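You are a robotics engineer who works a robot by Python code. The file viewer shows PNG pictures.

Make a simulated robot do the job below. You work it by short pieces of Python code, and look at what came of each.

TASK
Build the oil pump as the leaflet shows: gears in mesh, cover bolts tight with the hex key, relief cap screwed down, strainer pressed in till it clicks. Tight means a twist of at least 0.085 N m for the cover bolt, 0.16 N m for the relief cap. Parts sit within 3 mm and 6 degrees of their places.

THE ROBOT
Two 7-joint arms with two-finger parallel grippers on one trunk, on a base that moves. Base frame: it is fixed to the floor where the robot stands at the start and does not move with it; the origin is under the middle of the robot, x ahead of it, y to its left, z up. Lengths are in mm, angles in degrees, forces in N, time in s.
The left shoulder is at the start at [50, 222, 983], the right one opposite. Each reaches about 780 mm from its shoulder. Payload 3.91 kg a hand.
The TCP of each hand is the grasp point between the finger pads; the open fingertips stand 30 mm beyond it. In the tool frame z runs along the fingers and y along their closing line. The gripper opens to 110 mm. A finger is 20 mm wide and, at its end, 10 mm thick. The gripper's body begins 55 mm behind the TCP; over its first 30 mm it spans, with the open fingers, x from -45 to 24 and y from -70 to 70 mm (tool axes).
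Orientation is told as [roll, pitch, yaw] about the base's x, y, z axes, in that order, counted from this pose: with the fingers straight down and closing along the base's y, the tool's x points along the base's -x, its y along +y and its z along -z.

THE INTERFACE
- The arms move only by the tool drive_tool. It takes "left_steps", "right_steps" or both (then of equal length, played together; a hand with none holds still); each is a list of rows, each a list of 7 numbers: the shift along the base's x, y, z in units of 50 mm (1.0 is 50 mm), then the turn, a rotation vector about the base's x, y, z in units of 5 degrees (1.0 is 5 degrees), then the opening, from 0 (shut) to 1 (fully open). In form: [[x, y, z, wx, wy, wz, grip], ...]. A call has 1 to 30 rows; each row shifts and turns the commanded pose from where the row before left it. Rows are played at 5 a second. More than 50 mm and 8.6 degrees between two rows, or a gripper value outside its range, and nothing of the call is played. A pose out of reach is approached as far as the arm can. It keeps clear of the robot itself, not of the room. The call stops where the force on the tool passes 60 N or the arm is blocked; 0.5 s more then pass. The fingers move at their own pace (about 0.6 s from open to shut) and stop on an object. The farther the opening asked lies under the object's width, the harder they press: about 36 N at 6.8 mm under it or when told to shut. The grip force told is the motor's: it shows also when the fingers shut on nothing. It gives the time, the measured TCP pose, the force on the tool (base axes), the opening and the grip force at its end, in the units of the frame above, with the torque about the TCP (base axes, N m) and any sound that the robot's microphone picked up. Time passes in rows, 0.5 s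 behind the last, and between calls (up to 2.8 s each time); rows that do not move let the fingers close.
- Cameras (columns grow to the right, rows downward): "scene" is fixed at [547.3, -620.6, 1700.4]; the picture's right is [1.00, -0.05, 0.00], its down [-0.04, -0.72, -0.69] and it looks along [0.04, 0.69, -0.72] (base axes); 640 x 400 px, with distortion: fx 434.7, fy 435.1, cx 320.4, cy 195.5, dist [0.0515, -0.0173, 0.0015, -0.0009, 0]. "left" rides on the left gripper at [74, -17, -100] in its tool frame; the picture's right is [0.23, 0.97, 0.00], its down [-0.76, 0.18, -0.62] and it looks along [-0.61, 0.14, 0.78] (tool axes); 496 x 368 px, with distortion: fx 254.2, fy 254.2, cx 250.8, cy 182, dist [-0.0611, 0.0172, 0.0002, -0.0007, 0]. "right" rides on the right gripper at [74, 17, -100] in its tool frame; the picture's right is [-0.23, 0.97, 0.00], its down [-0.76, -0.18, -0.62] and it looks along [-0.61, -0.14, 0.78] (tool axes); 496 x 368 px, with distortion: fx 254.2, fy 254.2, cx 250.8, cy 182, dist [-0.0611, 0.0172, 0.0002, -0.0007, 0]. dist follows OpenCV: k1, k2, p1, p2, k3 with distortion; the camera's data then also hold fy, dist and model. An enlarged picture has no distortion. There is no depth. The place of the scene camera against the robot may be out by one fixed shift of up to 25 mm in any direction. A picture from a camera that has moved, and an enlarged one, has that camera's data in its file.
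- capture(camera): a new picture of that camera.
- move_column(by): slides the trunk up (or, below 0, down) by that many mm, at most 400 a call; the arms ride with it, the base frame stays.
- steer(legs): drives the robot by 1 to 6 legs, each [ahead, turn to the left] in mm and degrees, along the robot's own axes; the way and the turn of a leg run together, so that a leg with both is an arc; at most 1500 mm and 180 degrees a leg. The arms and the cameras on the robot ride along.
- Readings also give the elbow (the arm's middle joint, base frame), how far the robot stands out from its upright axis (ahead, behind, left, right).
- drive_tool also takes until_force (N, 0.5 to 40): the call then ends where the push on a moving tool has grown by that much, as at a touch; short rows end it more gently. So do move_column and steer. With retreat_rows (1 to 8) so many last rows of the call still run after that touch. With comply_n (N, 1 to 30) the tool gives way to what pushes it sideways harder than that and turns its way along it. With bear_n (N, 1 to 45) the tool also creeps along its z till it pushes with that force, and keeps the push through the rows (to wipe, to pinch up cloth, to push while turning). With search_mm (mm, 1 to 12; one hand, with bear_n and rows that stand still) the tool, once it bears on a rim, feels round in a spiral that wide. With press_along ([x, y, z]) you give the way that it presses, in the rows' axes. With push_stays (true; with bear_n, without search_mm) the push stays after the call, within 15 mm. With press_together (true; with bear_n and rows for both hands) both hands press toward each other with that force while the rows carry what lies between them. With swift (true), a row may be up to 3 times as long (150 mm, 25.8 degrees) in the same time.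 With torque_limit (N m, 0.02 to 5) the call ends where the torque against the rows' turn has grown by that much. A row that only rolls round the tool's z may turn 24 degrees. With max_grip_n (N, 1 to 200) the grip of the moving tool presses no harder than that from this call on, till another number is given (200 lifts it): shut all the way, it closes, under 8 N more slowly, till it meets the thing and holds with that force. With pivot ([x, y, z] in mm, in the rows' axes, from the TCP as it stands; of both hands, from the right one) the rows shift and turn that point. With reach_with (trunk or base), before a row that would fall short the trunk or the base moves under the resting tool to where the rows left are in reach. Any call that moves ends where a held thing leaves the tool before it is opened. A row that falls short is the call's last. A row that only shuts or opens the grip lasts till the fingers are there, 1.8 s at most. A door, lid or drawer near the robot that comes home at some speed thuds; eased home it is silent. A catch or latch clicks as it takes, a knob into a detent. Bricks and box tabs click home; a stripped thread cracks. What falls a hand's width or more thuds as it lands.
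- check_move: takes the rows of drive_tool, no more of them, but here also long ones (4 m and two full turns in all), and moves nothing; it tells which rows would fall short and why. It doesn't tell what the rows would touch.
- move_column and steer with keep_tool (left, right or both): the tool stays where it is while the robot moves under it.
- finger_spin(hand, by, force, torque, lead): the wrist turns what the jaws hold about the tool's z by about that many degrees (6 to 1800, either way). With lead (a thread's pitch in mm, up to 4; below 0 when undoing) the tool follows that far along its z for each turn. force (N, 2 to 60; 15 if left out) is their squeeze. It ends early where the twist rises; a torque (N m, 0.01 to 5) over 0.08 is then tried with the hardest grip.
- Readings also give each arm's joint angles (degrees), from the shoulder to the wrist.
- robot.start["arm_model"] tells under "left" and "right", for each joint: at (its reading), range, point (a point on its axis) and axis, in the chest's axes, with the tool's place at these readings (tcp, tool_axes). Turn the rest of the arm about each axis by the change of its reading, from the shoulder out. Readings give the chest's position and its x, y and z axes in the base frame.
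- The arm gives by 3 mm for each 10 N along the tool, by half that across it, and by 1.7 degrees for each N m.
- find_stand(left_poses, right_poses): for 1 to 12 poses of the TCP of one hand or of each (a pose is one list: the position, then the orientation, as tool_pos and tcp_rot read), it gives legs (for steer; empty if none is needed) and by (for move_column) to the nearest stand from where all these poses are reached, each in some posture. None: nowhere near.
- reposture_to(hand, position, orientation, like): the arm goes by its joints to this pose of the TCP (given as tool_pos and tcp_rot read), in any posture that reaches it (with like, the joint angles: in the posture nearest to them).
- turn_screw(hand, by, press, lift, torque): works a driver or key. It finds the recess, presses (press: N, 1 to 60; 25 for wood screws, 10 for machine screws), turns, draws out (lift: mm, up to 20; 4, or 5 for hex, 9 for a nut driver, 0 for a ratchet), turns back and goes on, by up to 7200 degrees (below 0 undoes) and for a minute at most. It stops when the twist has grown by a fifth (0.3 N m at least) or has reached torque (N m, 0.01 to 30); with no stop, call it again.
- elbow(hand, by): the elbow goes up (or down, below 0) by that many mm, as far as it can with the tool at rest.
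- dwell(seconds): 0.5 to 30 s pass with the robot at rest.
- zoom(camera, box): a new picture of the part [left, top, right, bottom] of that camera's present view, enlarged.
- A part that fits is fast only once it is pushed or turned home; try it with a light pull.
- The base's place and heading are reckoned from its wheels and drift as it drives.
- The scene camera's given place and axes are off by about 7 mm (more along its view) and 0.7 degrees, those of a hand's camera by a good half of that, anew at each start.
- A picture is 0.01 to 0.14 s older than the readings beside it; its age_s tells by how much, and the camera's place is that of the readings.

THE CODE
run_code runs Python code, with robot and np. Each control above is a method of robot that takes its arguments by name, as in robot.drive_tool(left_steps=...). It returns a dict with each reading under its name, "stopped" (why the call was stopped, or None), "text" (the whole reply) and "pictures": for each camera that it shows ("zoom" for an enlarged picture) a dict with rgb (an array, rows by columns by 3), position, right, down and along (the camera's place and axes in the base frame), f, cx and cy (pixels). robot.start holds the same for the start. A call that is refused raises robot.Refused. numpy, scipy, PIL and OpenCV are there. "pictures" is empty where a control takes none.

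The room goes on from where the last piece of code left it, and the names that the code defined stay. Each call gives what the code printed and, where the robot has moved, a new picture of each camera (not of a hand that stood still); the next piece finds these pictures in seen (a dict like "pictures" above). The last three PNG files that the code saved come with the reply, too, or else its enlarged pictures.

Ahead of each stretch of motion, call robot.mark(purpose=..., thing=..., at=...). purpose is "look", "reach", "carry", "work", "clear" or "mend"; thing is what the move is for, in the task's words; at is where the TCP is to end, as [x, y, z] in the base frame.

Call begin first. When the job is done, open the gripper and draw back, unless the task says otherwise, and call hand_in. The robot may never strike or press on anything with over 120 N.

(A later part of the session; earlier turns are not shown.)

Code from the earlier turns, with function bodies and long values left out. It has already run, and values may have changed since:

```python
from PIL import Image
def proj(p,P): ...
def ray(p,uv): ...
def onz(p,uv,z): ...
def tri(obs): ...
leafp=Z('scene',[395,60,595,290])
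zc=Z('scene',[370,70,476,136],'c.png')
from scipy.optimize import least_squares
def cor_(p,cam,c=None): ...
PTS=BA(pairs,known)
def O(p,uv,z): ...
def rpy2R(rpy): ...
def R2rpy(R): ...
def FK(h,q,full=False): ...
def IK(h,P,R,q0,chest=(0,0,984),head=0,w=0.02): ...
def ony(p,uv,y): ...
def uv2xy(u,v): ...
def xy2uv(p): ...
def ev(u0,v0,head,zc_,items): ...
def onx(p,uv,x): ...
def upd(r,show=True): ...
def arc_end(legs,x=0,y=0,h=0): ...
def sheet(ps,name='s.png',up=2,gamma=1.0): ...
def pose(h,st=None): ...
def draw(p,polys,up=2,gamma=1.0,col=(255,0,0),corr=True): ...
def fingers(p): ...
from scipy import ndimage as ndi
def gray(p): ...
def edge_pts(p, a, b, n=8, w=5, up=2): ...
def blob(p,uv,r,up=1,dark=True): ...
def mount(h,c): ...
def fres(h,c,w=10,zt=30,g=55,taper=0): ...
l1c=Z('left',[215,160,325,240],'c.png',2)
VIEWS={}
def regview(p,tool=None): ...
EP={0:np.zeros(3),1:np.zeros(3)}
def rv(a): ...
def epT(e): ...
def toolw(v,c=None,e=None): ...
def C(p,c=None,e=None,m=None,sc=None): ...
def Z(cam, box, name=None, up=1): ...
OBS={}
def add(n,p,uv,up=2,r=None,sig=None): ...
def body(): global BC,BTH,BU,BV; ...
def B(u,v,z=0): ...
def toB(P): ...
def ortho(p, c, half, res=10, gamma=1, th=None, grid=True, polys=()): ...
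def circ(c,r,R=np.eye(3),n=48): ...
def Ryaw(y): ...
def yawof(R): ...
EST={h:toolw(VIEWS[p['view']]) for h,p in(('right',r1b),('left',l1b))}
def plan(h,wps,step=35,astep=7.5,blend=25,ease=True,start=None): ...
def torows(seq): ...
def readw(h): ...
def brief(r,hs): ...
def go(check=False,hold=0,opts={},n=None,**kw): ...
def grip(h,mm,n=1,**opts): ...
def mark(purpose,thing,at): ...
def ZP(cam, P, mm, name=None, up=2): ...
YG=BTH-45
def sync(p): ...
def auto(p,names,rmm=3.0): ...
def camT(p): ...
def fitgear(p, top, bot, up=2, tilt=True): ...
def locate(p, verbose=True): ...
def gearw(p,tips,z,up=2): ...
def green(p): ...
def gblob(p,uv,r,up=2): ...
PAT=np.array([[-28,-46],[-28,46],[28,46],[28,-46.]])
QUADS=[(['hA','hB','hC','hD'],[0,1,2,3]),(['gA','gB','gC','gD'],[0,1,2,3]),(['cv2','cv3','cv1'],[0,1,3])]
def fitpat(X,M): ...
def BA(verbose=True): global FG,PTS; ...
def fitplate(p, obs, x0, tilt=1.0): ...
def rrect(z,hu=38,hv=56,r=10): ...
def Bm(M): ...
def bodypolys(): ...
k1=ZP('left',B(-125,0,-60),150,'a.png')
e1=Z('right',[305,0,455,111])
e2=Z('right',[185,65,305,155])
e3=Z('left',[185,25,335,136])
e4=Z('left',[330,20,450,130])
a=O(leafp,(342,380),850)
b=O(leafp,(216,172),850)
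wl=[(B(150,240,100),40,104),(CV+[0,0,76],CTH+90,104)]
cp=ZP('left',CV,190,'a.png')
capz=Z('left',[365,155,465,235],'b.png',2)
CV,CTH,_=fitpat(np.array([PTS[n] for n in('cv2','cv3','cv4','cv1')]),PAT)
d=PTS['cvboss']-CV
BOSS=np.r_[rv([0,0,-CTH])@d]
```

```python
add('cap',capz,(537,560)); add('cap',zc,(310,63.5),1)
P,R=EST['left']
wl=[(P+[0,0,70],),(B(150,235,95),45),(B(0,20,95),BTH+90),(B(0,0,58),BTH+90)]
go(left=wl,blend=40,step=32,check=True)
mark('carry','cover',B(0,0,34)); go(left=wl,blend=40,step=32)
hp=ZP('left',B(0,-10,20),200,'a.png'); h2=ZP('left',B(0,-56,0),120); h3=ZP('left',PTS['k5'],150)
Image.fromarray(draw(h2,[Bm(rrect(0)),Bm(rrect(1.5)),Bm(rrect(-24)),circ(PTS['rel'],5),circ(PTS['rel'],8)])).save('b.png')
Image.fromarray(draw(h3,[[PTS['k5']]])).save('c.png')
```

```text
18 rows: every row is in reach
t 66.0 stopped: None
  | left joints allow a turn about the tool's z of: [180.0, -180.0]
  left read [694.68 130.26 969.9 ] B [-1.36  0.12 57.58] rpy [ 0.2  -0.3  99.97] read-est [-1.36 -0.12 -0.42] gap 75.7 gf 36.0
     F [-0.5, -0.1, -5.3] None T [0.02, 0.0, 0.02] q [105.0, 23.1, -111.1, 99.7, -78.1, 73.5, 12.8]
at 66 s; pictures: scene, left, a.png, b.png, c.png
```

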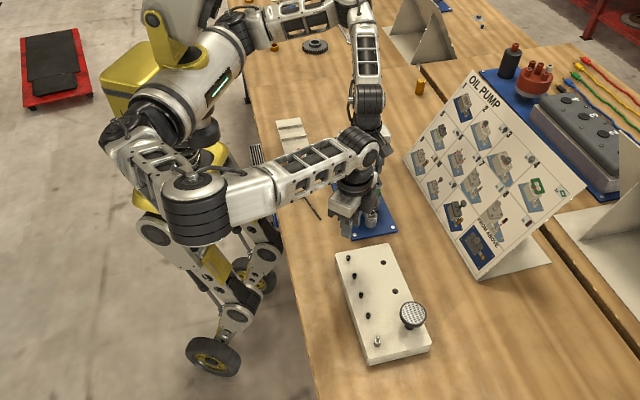

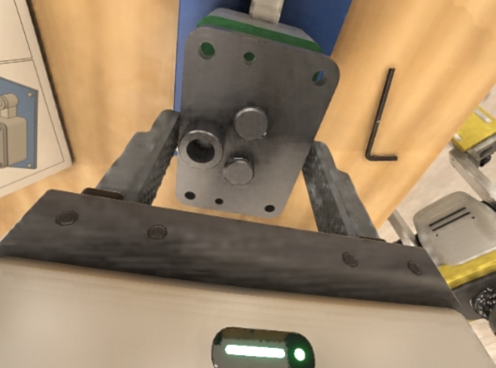

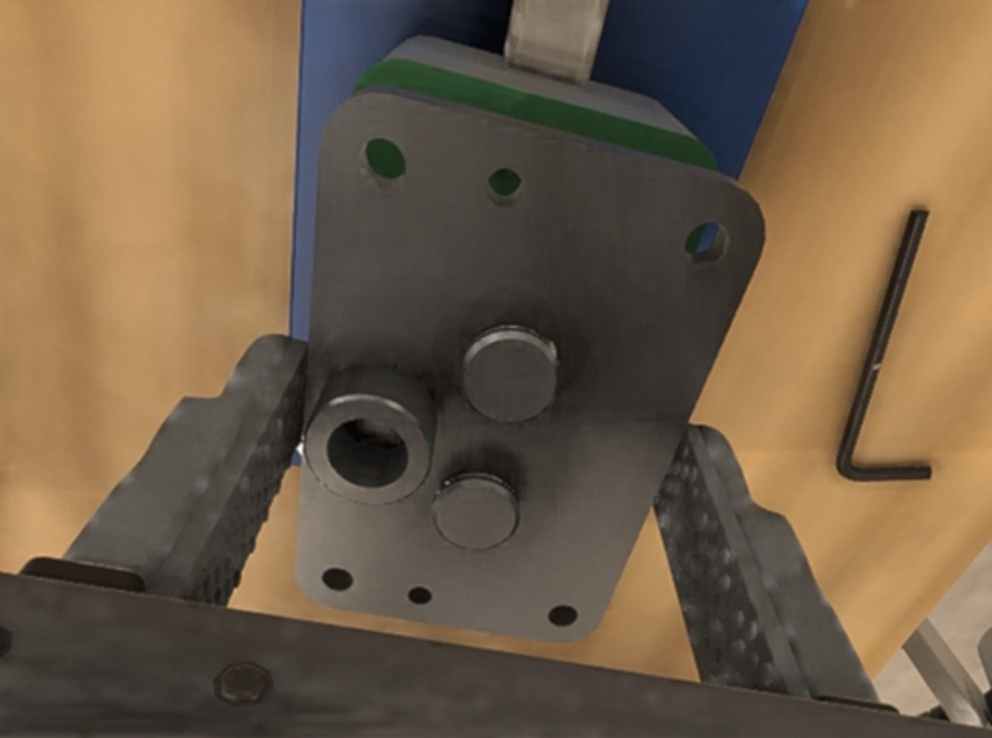

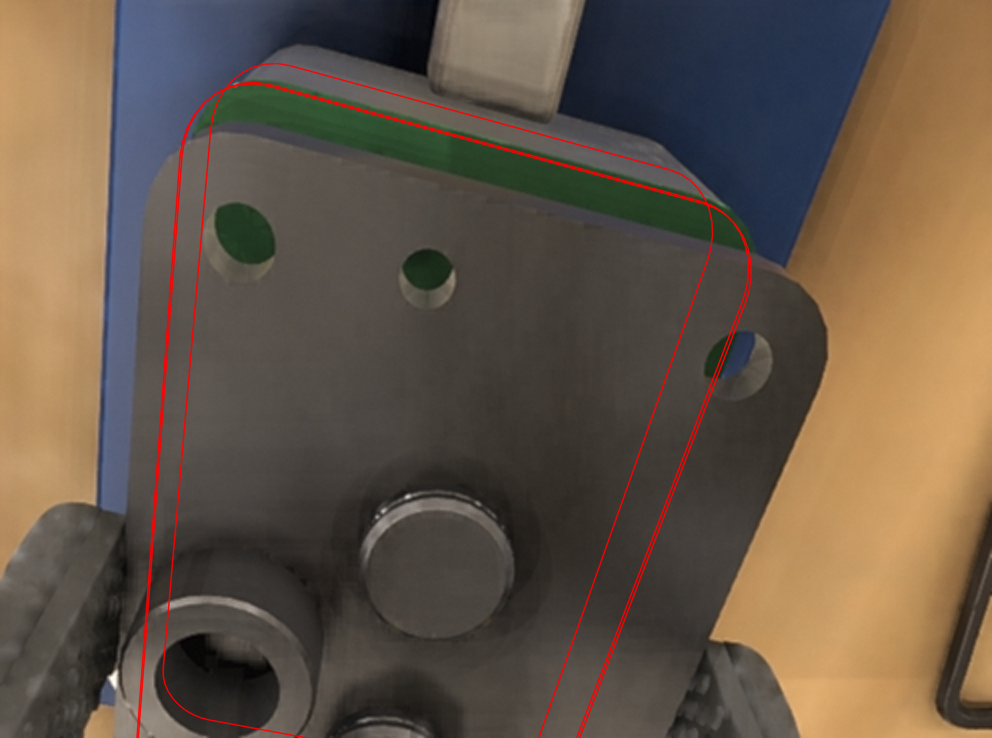

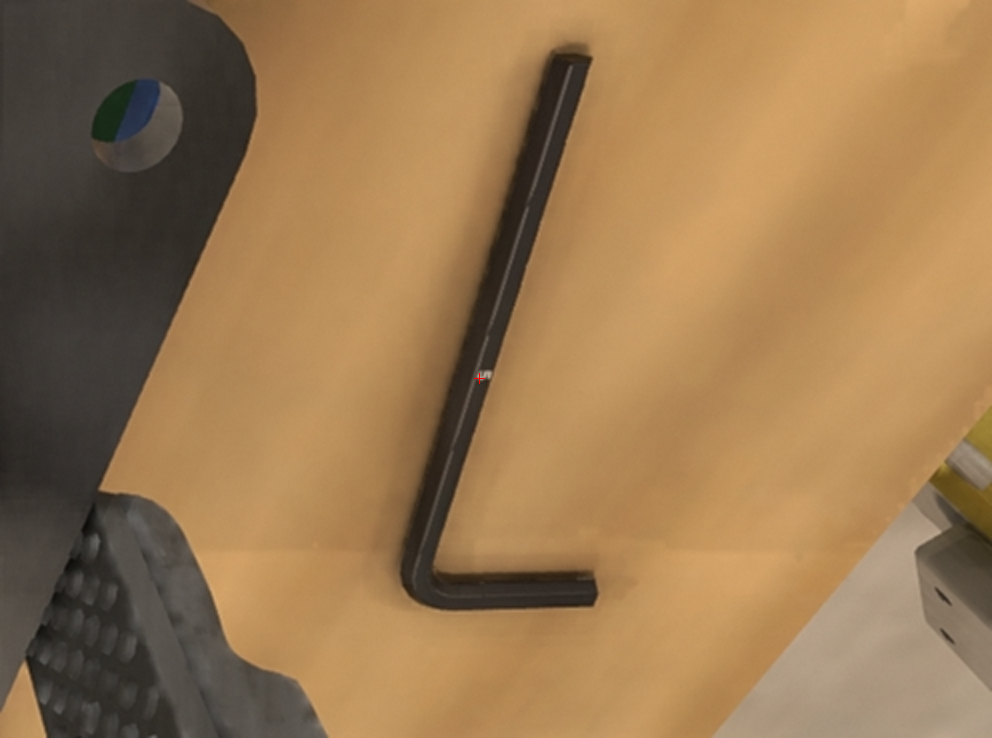

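```python
def sd_rr(uv,hu=38,hv=56,r=10):
    q=np.abs(uv)-[hu-r,hv-r]; return np.linalg.norm(np.maximum(q,0),axis=1)+np.minimum(q.max(1),0)-r
def gedge(p,a,b,n=5,w=4):
    q=dict(rgb=np.repeat((green(p)*600)[...,None],3,2)); return edge_pts(q,a,b,n,w)
E=[(h2,gedge(h2,(290,89),(680,195),8)),(h2,gedge(h2,(203,113),(212,100),2,3)),(h2,gedge(h2,(738,220),(748,236),2,3)),(h3,gedge(h3,(133,92),(120,126),3,5))]
v=VIEWS[h2['view']]; k5uv=(np.array([484,374])+.5)/2-.5
def res(c):
    r=[]
    for p,e in E:
        q=C(p,c); X=np.array([toB(onz(q,uv,BC[2]+1.2))[:2] for uv in e])-[.35,0]; r+=list(sd_rr(X)/.2)
    return np.r_[r,(proj(C(h3,c),PTS['k5'])[0]-k5uv)/1.2,c/[.8,.8,.8,.07,.07,.07]]
s=least_squares(res,np.zeros(6)); print(s.x,s.fun); v['c']=s.x; sync(h2); print(toB(EST['left'][0]),R2rpy(EST['left'][1]))
h4=ZP('left',EST['left'][0]+BV*46-[0,0,25],75,'a.png')
px=lambda uv,up=2:(np.array(uv)+.5)/up-.5
def retarget(p,uv,q): # same view, other zoom
    return (np.array(uv)-[p['cx'],p['cy']])/p['f']*q['f']+[q['cx'],q['cy']]
ob=[((28,-46,0),retarget(h2,px((239,243)),hp)),((-28,-46,0),retarget(h3,px((137,125)),hp)),((8,-47,0),retarget(h2,px((427.5,278.5)),hp)),((28,46,0),blob(hp,(338,579),13,2)),((-28,46,0),blob(hp,(563,615),12,2)),((8,47,0),blob(hp,(420,596),10,2))]
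gt,gR=fitplate(hp,ob,[0,0,25])
```

```text
[ 1.1   0.72  0.87 -0.    0.    0.02] [ 0.41  0.32  0.22  0.13  0.13  0.25  0.26  0.27 -0.53 -0.38 -0.42 -1.36  0.47  0.27  0.28  0.49  0.31  1.37  0.9   1.08 -0.01  0.04  0.32]
[-0.4   0.41 59.07] [ 0.31 -0.43 99.95]
plate in tool [-0.46 -0.03 24.75  0.43  0.37 -0.1 ] rms 0.2984926995301181
at 66 s; pictures: a.png
```

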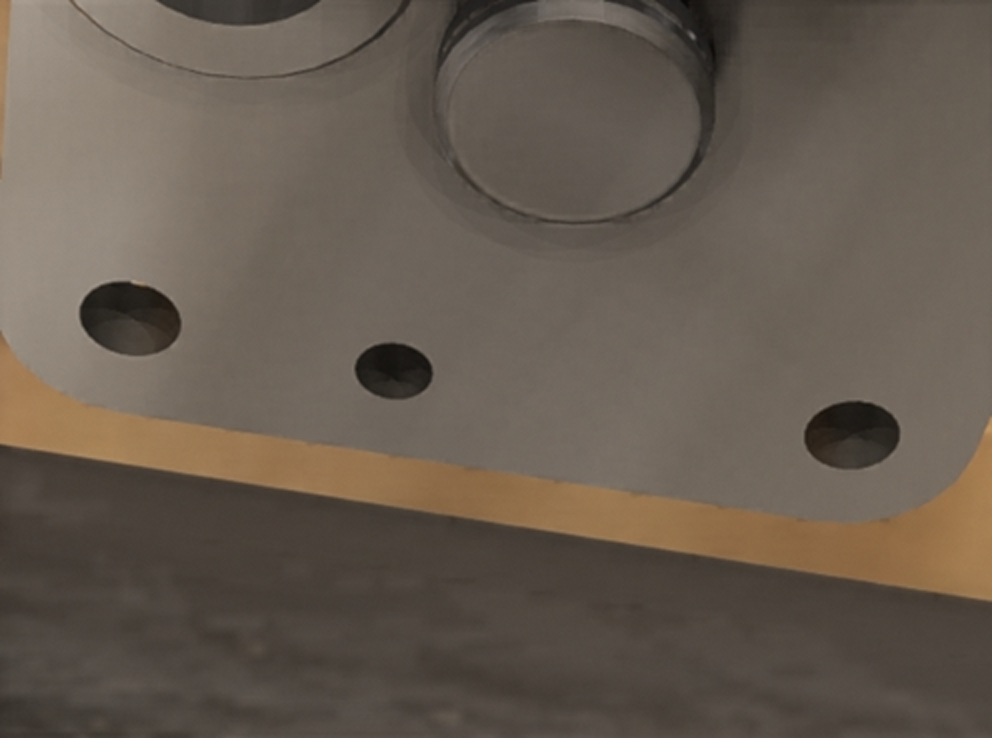

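```python
Rb=np.stack([BU,BV,[0,0,1]],1); gR2=rv([.3,.33,-.08])@np.array([[0,-1,0],[-1,0,0],[0,0,-1.]])
Rt=Rb@gR2.T; T=BC-Rt@gt; print(toB(T),R2rpy(Rt))
mark('carry','cover',T+[0,0,9])
go(left=[(T+[0,0,23],Rt)],step=6)
d1=ZP('left',B(8,-47,9),60); v=VIEWS[d1['view']]; print(toB(v['Pt']),toB(v['Pc']),R2rpy(v['R']))
r=go(left=[(T+[0,0,7.5],)],step=2.5,ease=False,opts=dict(until_force=7))
d2=ZP('left',B(0,-47,9),90); v=VIEWS[d2['view']]; print(toB(v['Pt']),toB(v['Pc']),R2rpy(v['R'])); sheet([d1,d2],'a.png',2,gamma=.7)
```

```text
[ 0.1  -0.6  24.75] [ 0.3  -0.33 99.96]
t 67.1 stopped: None
  | left joints allow a turn about the tool's z of: [180.0, -170.0]
  left read [695.76 129.24 958.4 ] B [-0.47 -1.07 46.08] rpy [ 0.2  -0.3  99.87] read-est [-0.49 -0.56 -1.67] gap 75.7 gf 35.8
     F [0.9, -0.8, -4.4] None T [-0.01, -0.02, 0.01] q [103.6, 22.6, -111.8, 99.2, -79.4, 72.5, 12.9]
[ 2.62  5.85 46.08] [ 1.77  4.66 47.84] [  0.19  -0.61 100.83]
t 68.7 stopped: None
  | left joints allow a turn about the tool's z of: [180.0, -160.0]
  left read [696.77 129.63 944.4 ] B [ 0.58 -0.87 32.08] rpy [ 0.2  -0.2  99.87] read-est [ 0.52 -0.18 -0.17] gap 75.7 gf 36.1
     F [1.0, 0.7, 1.5] None T [-0.03, 0.16, -0.05] q [102.3, 22.4, -112.5, 99.1, -80.8, 71.2, 13.2]
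[ 3.67  6.07 32.08] [ 1.86  5.34 34.65] [  0.24  -0.31 100.79]
at 69 s; pictures: scene, left, a.png
```

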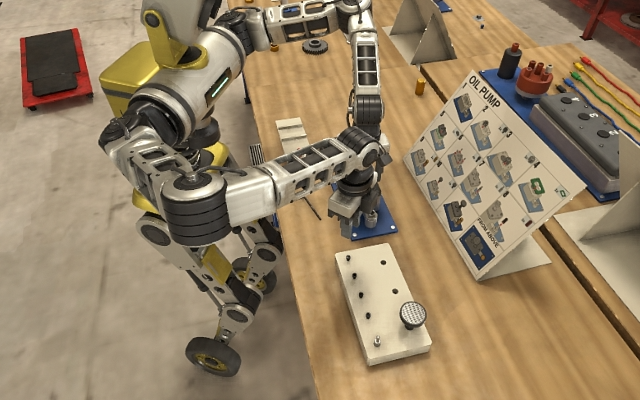

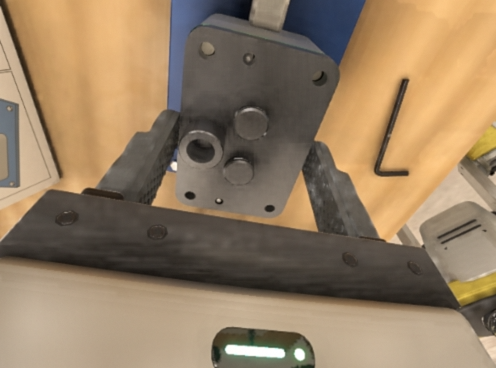

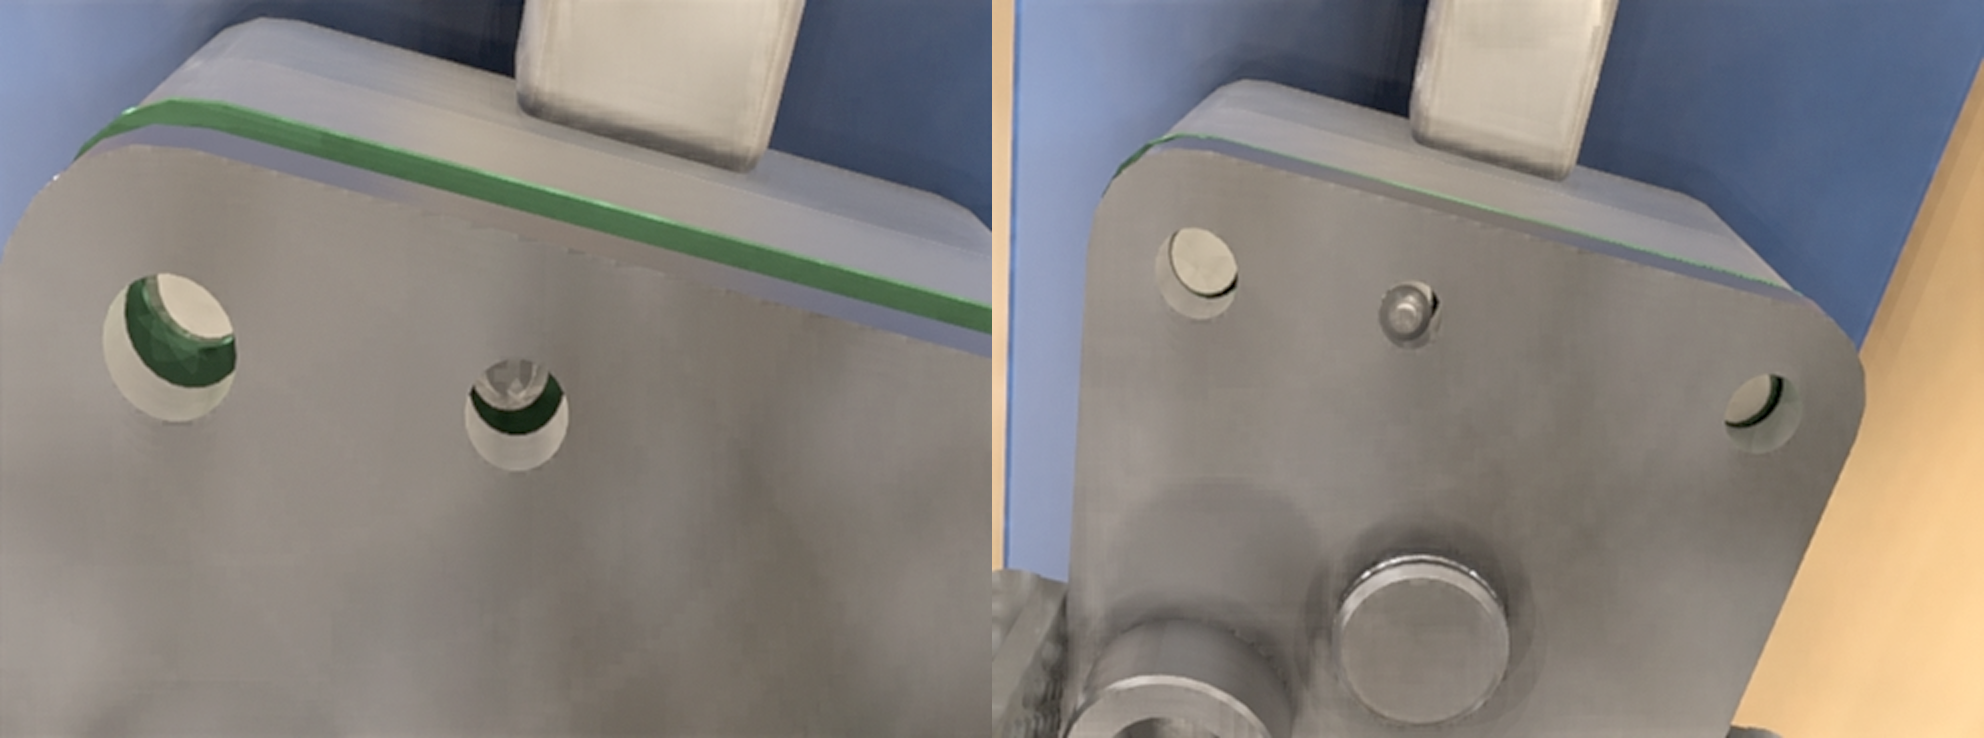

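```python
P,R=EST['left']; P=P+[0,0,1.3]; EST['left']=(P,R)
mark('clear','cover',B(-60,240,150)); grip('left',92)
PARK=B(-60,240,150)
wl=[(P+[0,0,70],None,92),(PARK,140,40)]
wr=[(PTS['b1']+[0,0,46],YG,24)]
go(left=wl,right=wr,blend=40,check=True)
mark('reach','cover bolt',PTS['b1']+[0,0,46]); go(left=wl,right=wr,blend=40)
bz=ZP('right',PTS['b1'],50,'a.png'); s4=ZP('scene',BC,170,'b.png')
```

```text
t 70.2 stopped: None
  | left joints allow a turn about the tool's z of: [180.0, -160.0]
  left read [696.87 129.52 944.5 ] B [ 0.66 -0.98 32.18] rpy [ 0.2  -0.3  99.67] read-est [ 0.62 -0.28 -1.37] gap 91.9 gf 0.0
     F [0.6, 0.3, -0.8] [0.12, -0.01, -1.17] T [0.01, 0.0, -0.02] q [102.3, 22.4, -112.5, 99.1, -80.8, 71.2, 13.1]
11 rows: left hand would fall short: row 11 (row 11: joint 4 at its end (1 is at the shoulder); short by 8.0 mm and 1.0 degrees; the last pose is in reach with the trunk moved by -50.0 mm; with reach_with the robot looks for a place from which the rows are in reach)
t 73.0 stopped: None
  | left hand out of reach, approached as far as the arm can: row 11 (row 11: joint 4 at its end (1 is at the shoulder); short by 8.0 mm and 1.0 degrees)
  | left joints allow a turn about the tool's z of: [220.0, -120.0]
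  | right joints allow a turn about the tool's z of: [280.0, -60.0]
  left read [ 598.82  349.24 1060.1 ] B [-57.56 232.47 147.78] rpy [ -0.1    0.2  139.07] read-est [ 3.71 -6.99 -2.22] gap 40.4 gf 0.1
     F [0.2, -0.4, 0.3] None T [0.03, 0.0, -0.01] q [128.9, 72.0, -110.0, 143.8, -69.5, 91.0, 49.4]
  right read [641.74 -81.41 943.1 ] B [ -90.41 -199.07   30.78] rpy [ -0.3    0.1  -34.93] read-est [-0.71  0.55  1.85] gap 24.1 gf 0.0
     F [0.5, -1.2, 0.2] None T [-0.02, 0.0, 0.02] q [102.1, 36.0, -113.7, 99.9, -82.8, 72.6, -104.9]
  est reset left
at 73 s; pictures: scene, right, left, a.png, b.png
```

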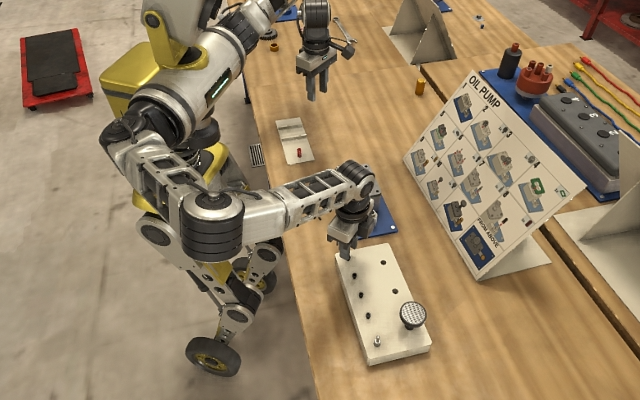

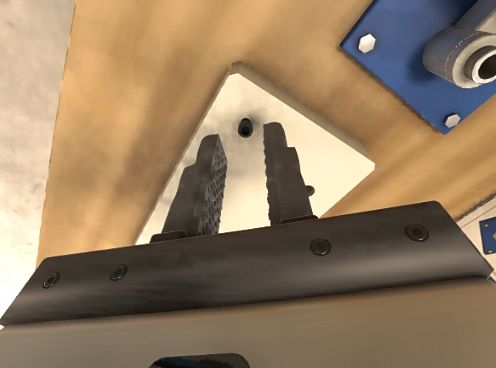

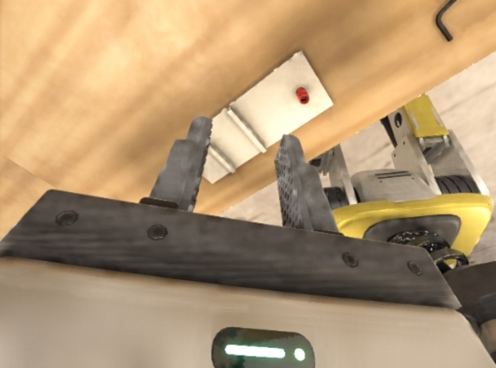

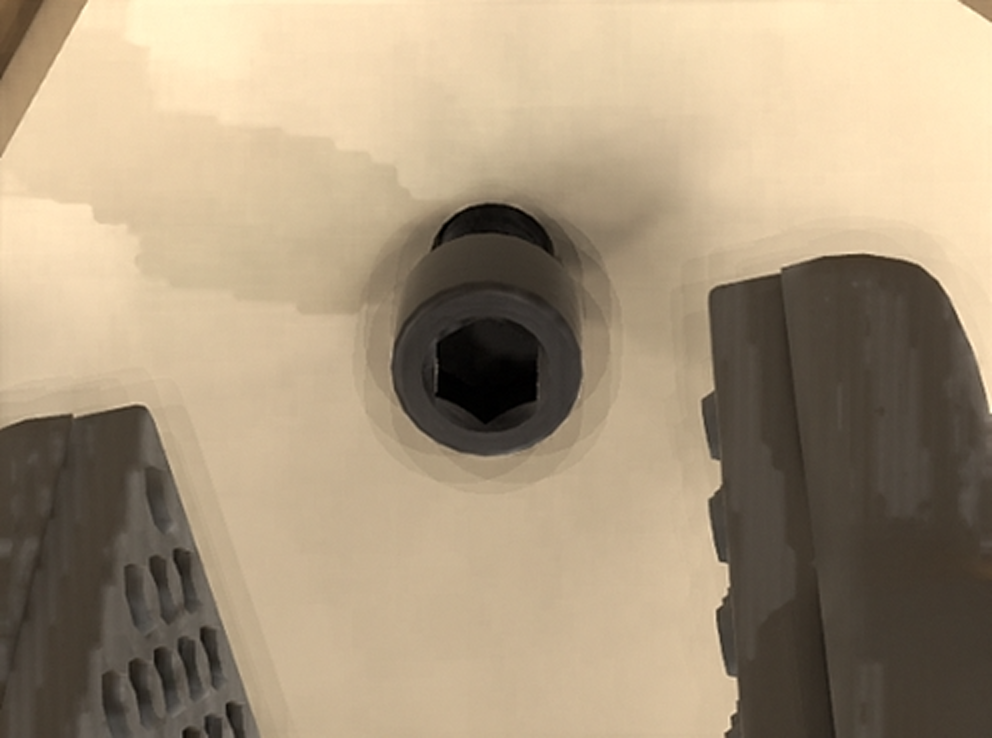

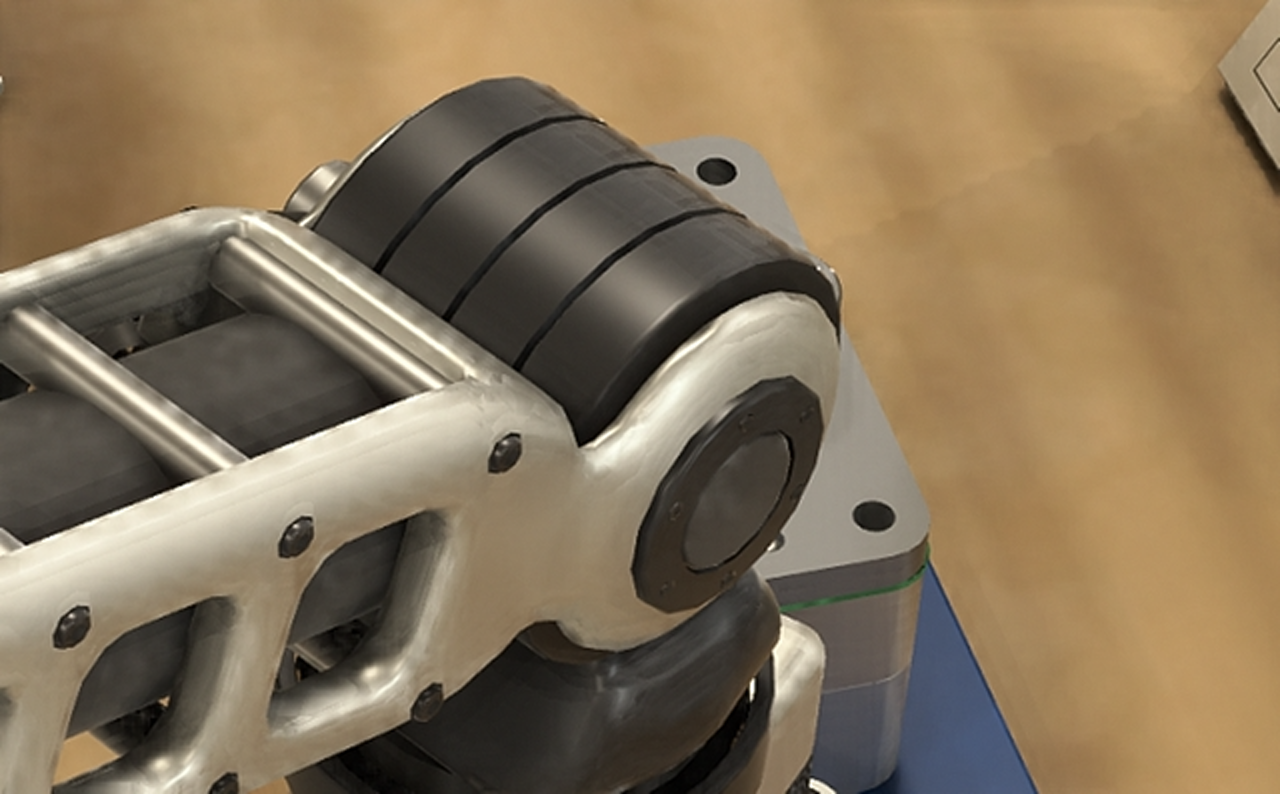

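```python
def safe(purpose,thing,**kw):
    ck=dict(kw); ck.pop('opts',None)
    import io,contextlib
    b=io.StringIO()
    with contextlib.redirect_stdout(b): go(check=True,**ck)
    if 'every row is in reach' not in b.getvalue(): raise RuntimeError(b.getvalue())
    h=kw.pop('_h',None) or ('right' if 'right' in kw else 'left'); at=[w[0] for w in kw[h] if w[0] is not None]
    mark(purpose,thing,at[-1] if at else EST[h][0]); return go(**kw)
z2=Z('right',[345,20,495,135],'b.png',2); sp2=ZP('left',PTS['spr'],70,'c.png')
def bright(p,n,rmm=5.3):
    q=C(p); uv=proj(q,PTS[n])[0]; r=np.linalg.norm(proj(q,circ(PTS[n],rmm))-uv,axis=1).mean()
    a=p['rgb'].astype(np.float32); yy,xx=np.mgrid[:a.shape[0],:a.shape[1]]
    m=(a[...,0]>a[...,2]*.97)&(a[...,0]>120)&(np.hypot(xx-uv[0],yy-uv[1])<r*1.7)
    m=ndi.binary_fill_holes(ndi.binary_opening(m,iterations=2)); u=np.array([xx[m].mean(),yy[m].mean()]); print(n,'shift',u-uv,u*2+.5); add(n,p,u,1,sig=1.0)
bright(z2,'pbA'); bright(z2,'pbD'); add('b1',bz,(487,369),sig=1.); locate(bz)
print(O(bz,px((487,369)),PTS['b1'][2]),PTS['b1'])
Image.fromarray(ortho(bz,PTS['b1'],12,30,gamma=.6)).save('a.png')
```

```text
pbA shift [-1.29  0.84] [154.46 170.41]
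pbD shift [5.59 8.16] [704.03 657.21]
located B [ -89.75 -199.38   29.56] rpy [ -0.45   0.27 -35.04] vs est [-0.    0.36  0.62] c [ 0.81  0.02 -0.97 -0.08  0.2   0.18] res 5.272609637398148
[642.26 -81.76 895.25] [642.45 -81.96 895.25]
at 73 s; pictures: b.png, c.png, a.png
```

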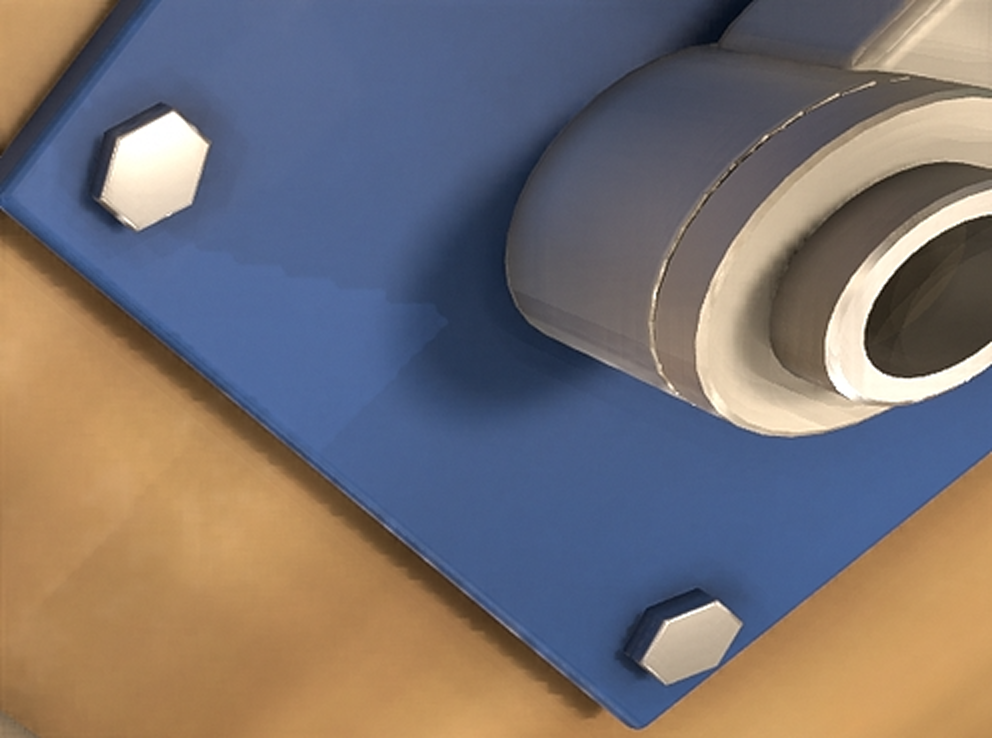

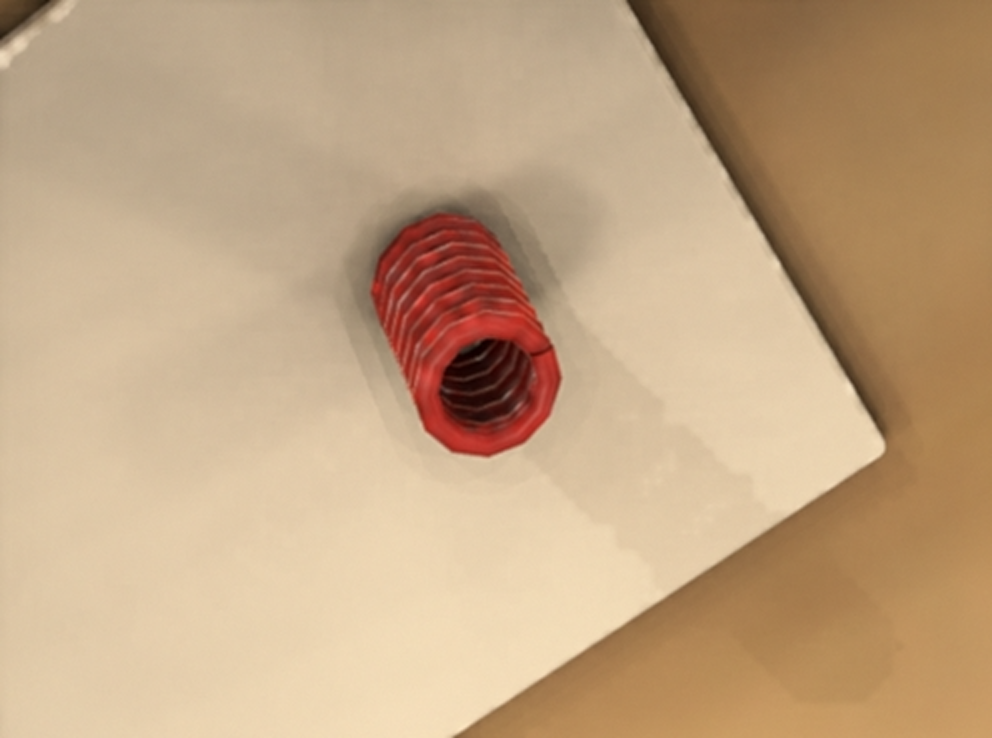

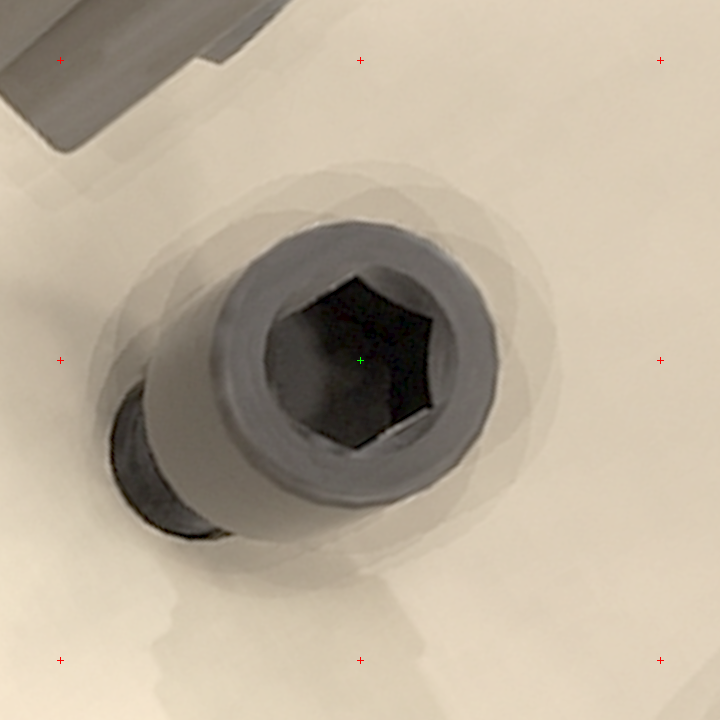

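```python
OBS['pbD'].pop(); add('pbD',z2,(695,638)); VIEWS[bz['view']]['c']=np.zeros(6); locate(bz); add('spr',sp2,(487,386))
T=O(bz,px((487,369)),PTS['b1'][2]); print(T)
mark('reach','cover bolt',T+[0,0,24]); go(right=[(T+[0,0,24],YG,18)],step=9)
grip('right',0,max_grip_n=20)
P,R=EST['right']; hp=ZP('right',T,45)
def tcirc(c,r): return circ(c,r)
def drawT(p,polys,**k): return draw(camT(p),polys,corr=False,**k)
Image.fromarray(drawT(hp,[circ([0,0,24],5),circ([0,0,24],3.2),circ([0,0,30],5)],gamma=.6)).save('a.png')
```

```text
located B [ -90.01 -199.25   30.33] rpy [ -0.31   0.16 -35.23] vs est [-0.28  0.08  0.77] c [ 0.53  0.1  -0.2  -0.02  0.04 -0.02] res 2.224096552827419
[642.36 -81.94 895.25]
t 74.3 stopped: None
  | right joints allow a turn about the tool's z of: [280.0, -60.0]
  right read [642.33 -81.92 918.7 ] B [ -89.91 -199.68    6.38] rpy [  0.1    0.   -34.43] read-est [-0.03  0.02 -0.55] gap 17.8 gf 0.1
     F [0.3, -0.3, -0.5] None T [0.02, -0.01, 0.0] q [99.5, 35.4, -115.3, 98.9, -85.0, 69.2, -105.3]
t 75.2 stopped: None
  | right joints allow a turn about the tool's z of: [280.0, -60.0]
  right read [642.43 -81.82 918.7 ] B [ -89.8  -199.6     6.38] rpy [  0.1    0.   -34.43] read-est [ 0.07  0.12 -0.55] gap 8.9 gf 23.7
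     F [-0.1, -1.1, 0.5] [0.07, -0.03, -0.05] T [0.01, 0.01, -0.04] q [99.5, 35.4, -115.3, 98.9, -85.0, 69.2, -105.3]
at 75 s; pictures: scene, right, a.png
```

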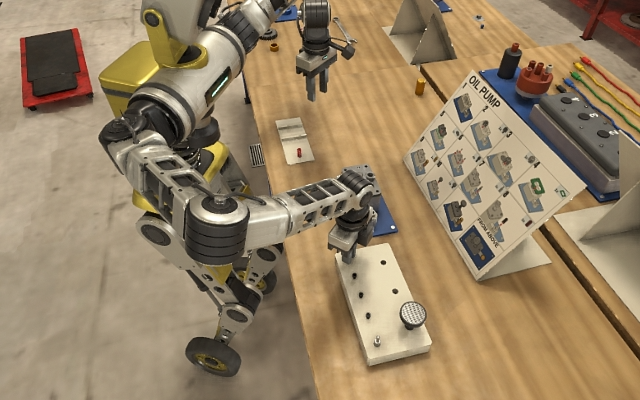

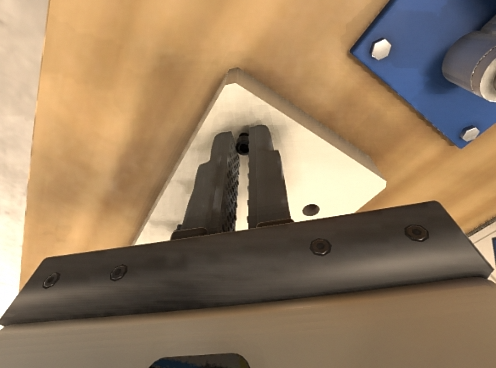

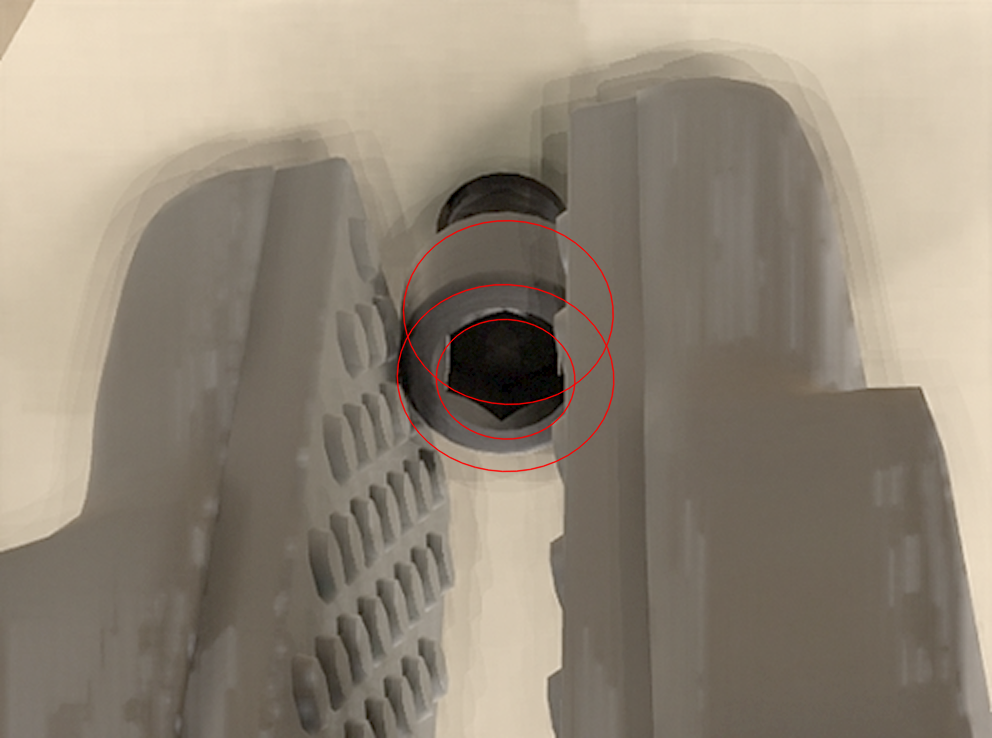

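```python
P,R=EST['right']; ZC=9.3
HOLE={'A':(-28,-46),'B':(-28,46),'C':(28,46),'D':(28,-46)}
H=B(*HOLE['C'],ZC)
mark('carry','cover bolt',H+[0,0,37])
go(right=[(P+[0,0,22],)],step=14)
go(right=[(P+[0,0,85],),(H+[0,0,85],),(H+[0,0,58],)],blend=30)
hp=ZP('right',H+[0,0,12],60,'a.png'); bp=ZP('right',B(0,10,ZC),170,'b.png'); s5=ZP('scene',H+[0,0,15],90,'c.png')
```

```text
t 76.2 stopped: None
  | right joints allow a turn about the tool's z of: [280.0, -60.0]
  right read [640.93 -82.2  940.6 ] B [ -91.34 -199.7    28.28] rpy [  0.1    0.   -34.43] read-est [-1.43 -0.26 -0.65] gap 8.8 gf 22.9
     F [0.8, 0.3, -0.9] None T [0.0, 0.04, 0.0] q [101.7, 36.2, -113.9, 99.8, -83.2, 71.7, -105.6]
t 79.0 stopped: None
  | right joints allow a turn about the tool's z of: [260.0, -80.0]
  right read [713.79 180.16 978.8 ] B [26.16 45.92 66.48] rpy [  0.     0.   -34.43] read-est [-1.8  -0.4  -0.82] gap 8.8 gf 23.3
     F [0.0, -0.3, 0.5] None T [0.0, 0.02, 0.0] q [100.6, -10.0, -105.3, 68.5, -73.7, 78.2, -90.7]
at 79 s; pictures: scene, right, a.png, b.png, c.png
```

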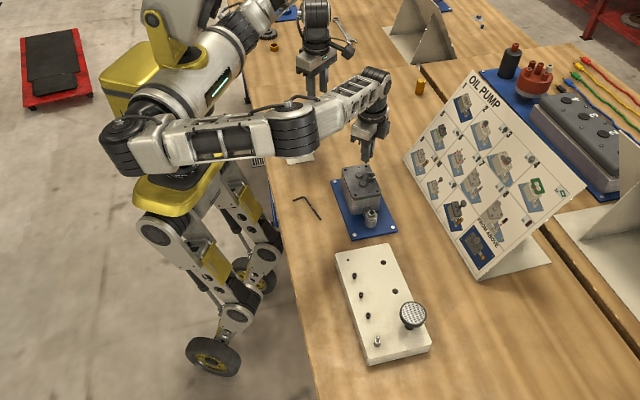

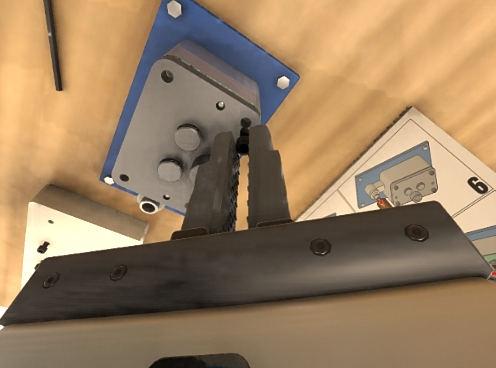

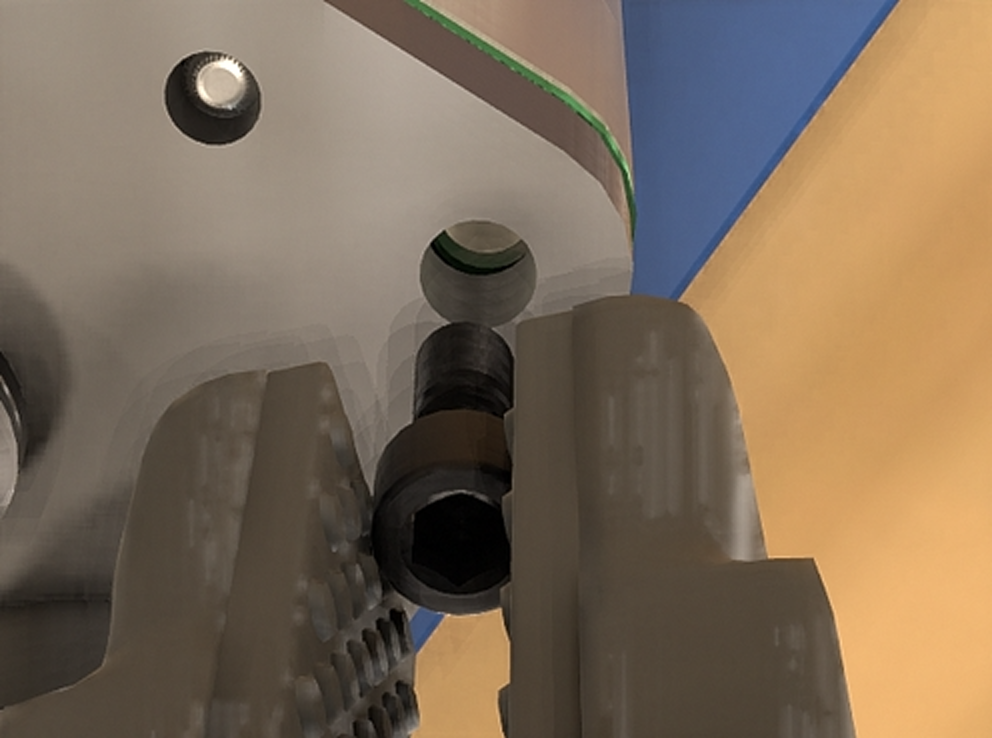

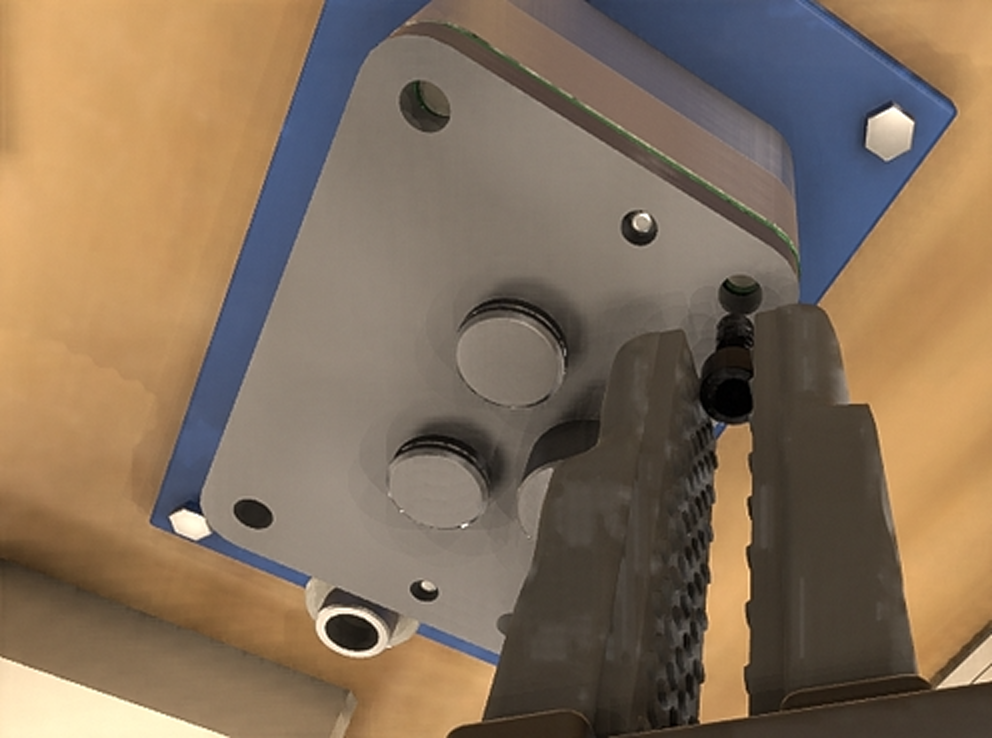

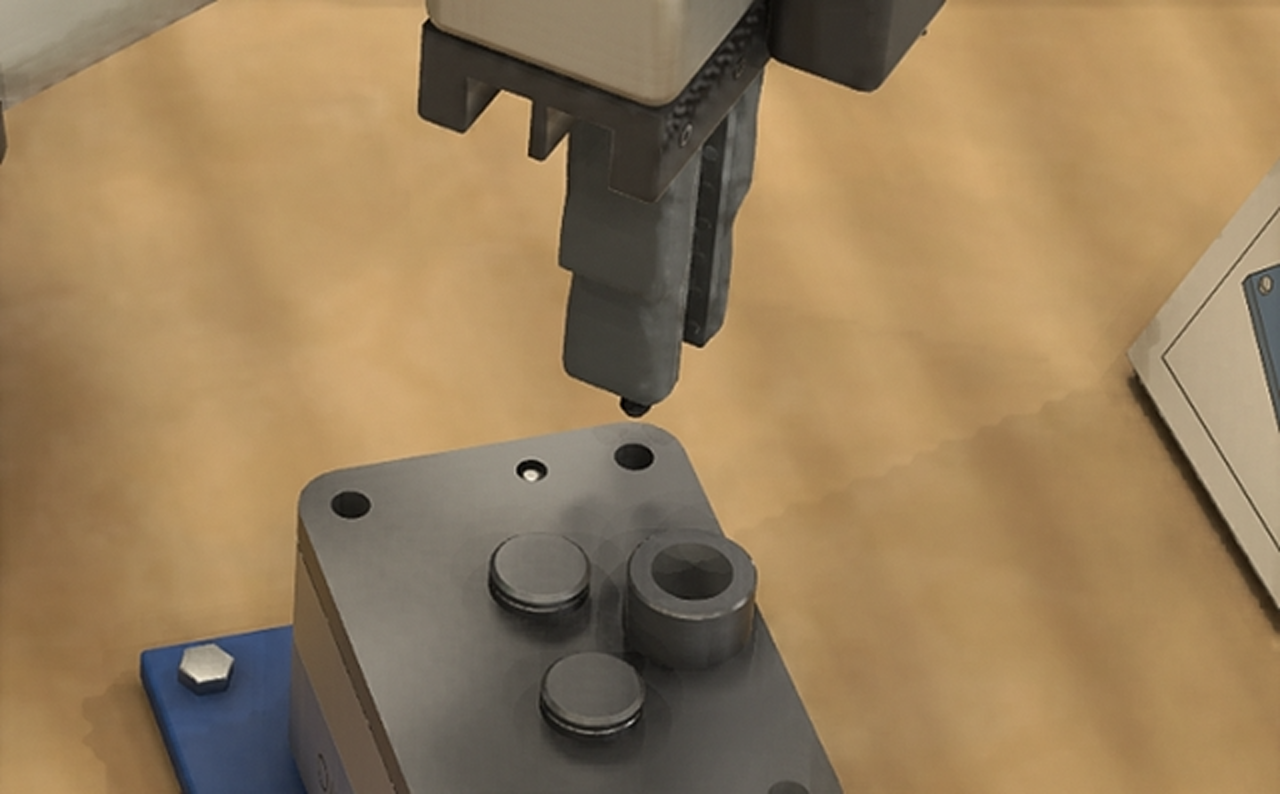

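```python
s6=ZP('scene',B(0,-20,0),190,'a.png')
for n,hh in HOLE.items(): PTS['k'+n]=B(*hh,ZC)
auto(s6,['kA','kB','kC','kD'],3.5)
add('kA',bp,(253,514),2,17); add('kB',bp,(424.5,105.5),sig=.7); add('kC',hp,(478.5,274.5),sig=1); add('dP',hp,(221,76),sig=1.2); add('rel',bp,(353,631)); add('pbC',bp,(890,132))
add('boss',s5,(692,570))
QUADS.append((['kA','kB','kC','kD'],[0,1,2,3]))
BA(False); body(); sync(hp)
for n in HOLE: print(n,toB(PTS['k'+n]))
print('tool',toB(EST['right'][0]),R2rpy(EST['right'][1]))
def boltfit(p,far,near_tip,left,up=2):
    # far rim of the head's top, nearest point of the tip, left rim of the head
    pass
Image.fromarray(drawT(hp,[circ([.5,0,24.3],4.7),circ([.5,0,24.3],3.2),circ([.5,0,29.8],5),circ([.5,0,45.8],2.9)],gamma=.5)).save('b.png')
```

```text
kA shift px [-0.63  0.97]
kB shift px [-0.24  0.35]
kC shift px [-0.03  0.69]
kD shift px [-0.73  1.19]
cost 48.6 n 293 scene [  3.3   20.13 -13.36  -0.66   0.16   0.6 ] 
mnt {'right': array([-1.99,  3.03,  0.58,  0.07, -0.01, -0.52]), 'left': array([ 0.11,  2.9 , -3.65, -0.21, -0.09, -0.11])} fg [ 9.66 30.   55.76] ep {0: array([ 5.11, -7.42, -0.28]), 1: array([0., 0., 0.]), 2: array([-1.5 , -7.27, -0.96])}
body [696.06 130.37 912.33] 10.026688508738772 55.9871952989966 91.97989254871399
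A [-28.34 -46.43   9.3 ]
B [-28.21  45.62   9.53]
C [27.75 45.42  9.55]
Traceback (most recent call last):
  File "code60", line 8, in <module>
    for n in HOLE: print(n,toB(PTS['k'+n]))
                               ~~~^^^^^^^
KeyError: 'kD'
at 79 s; pictures: a.png
```

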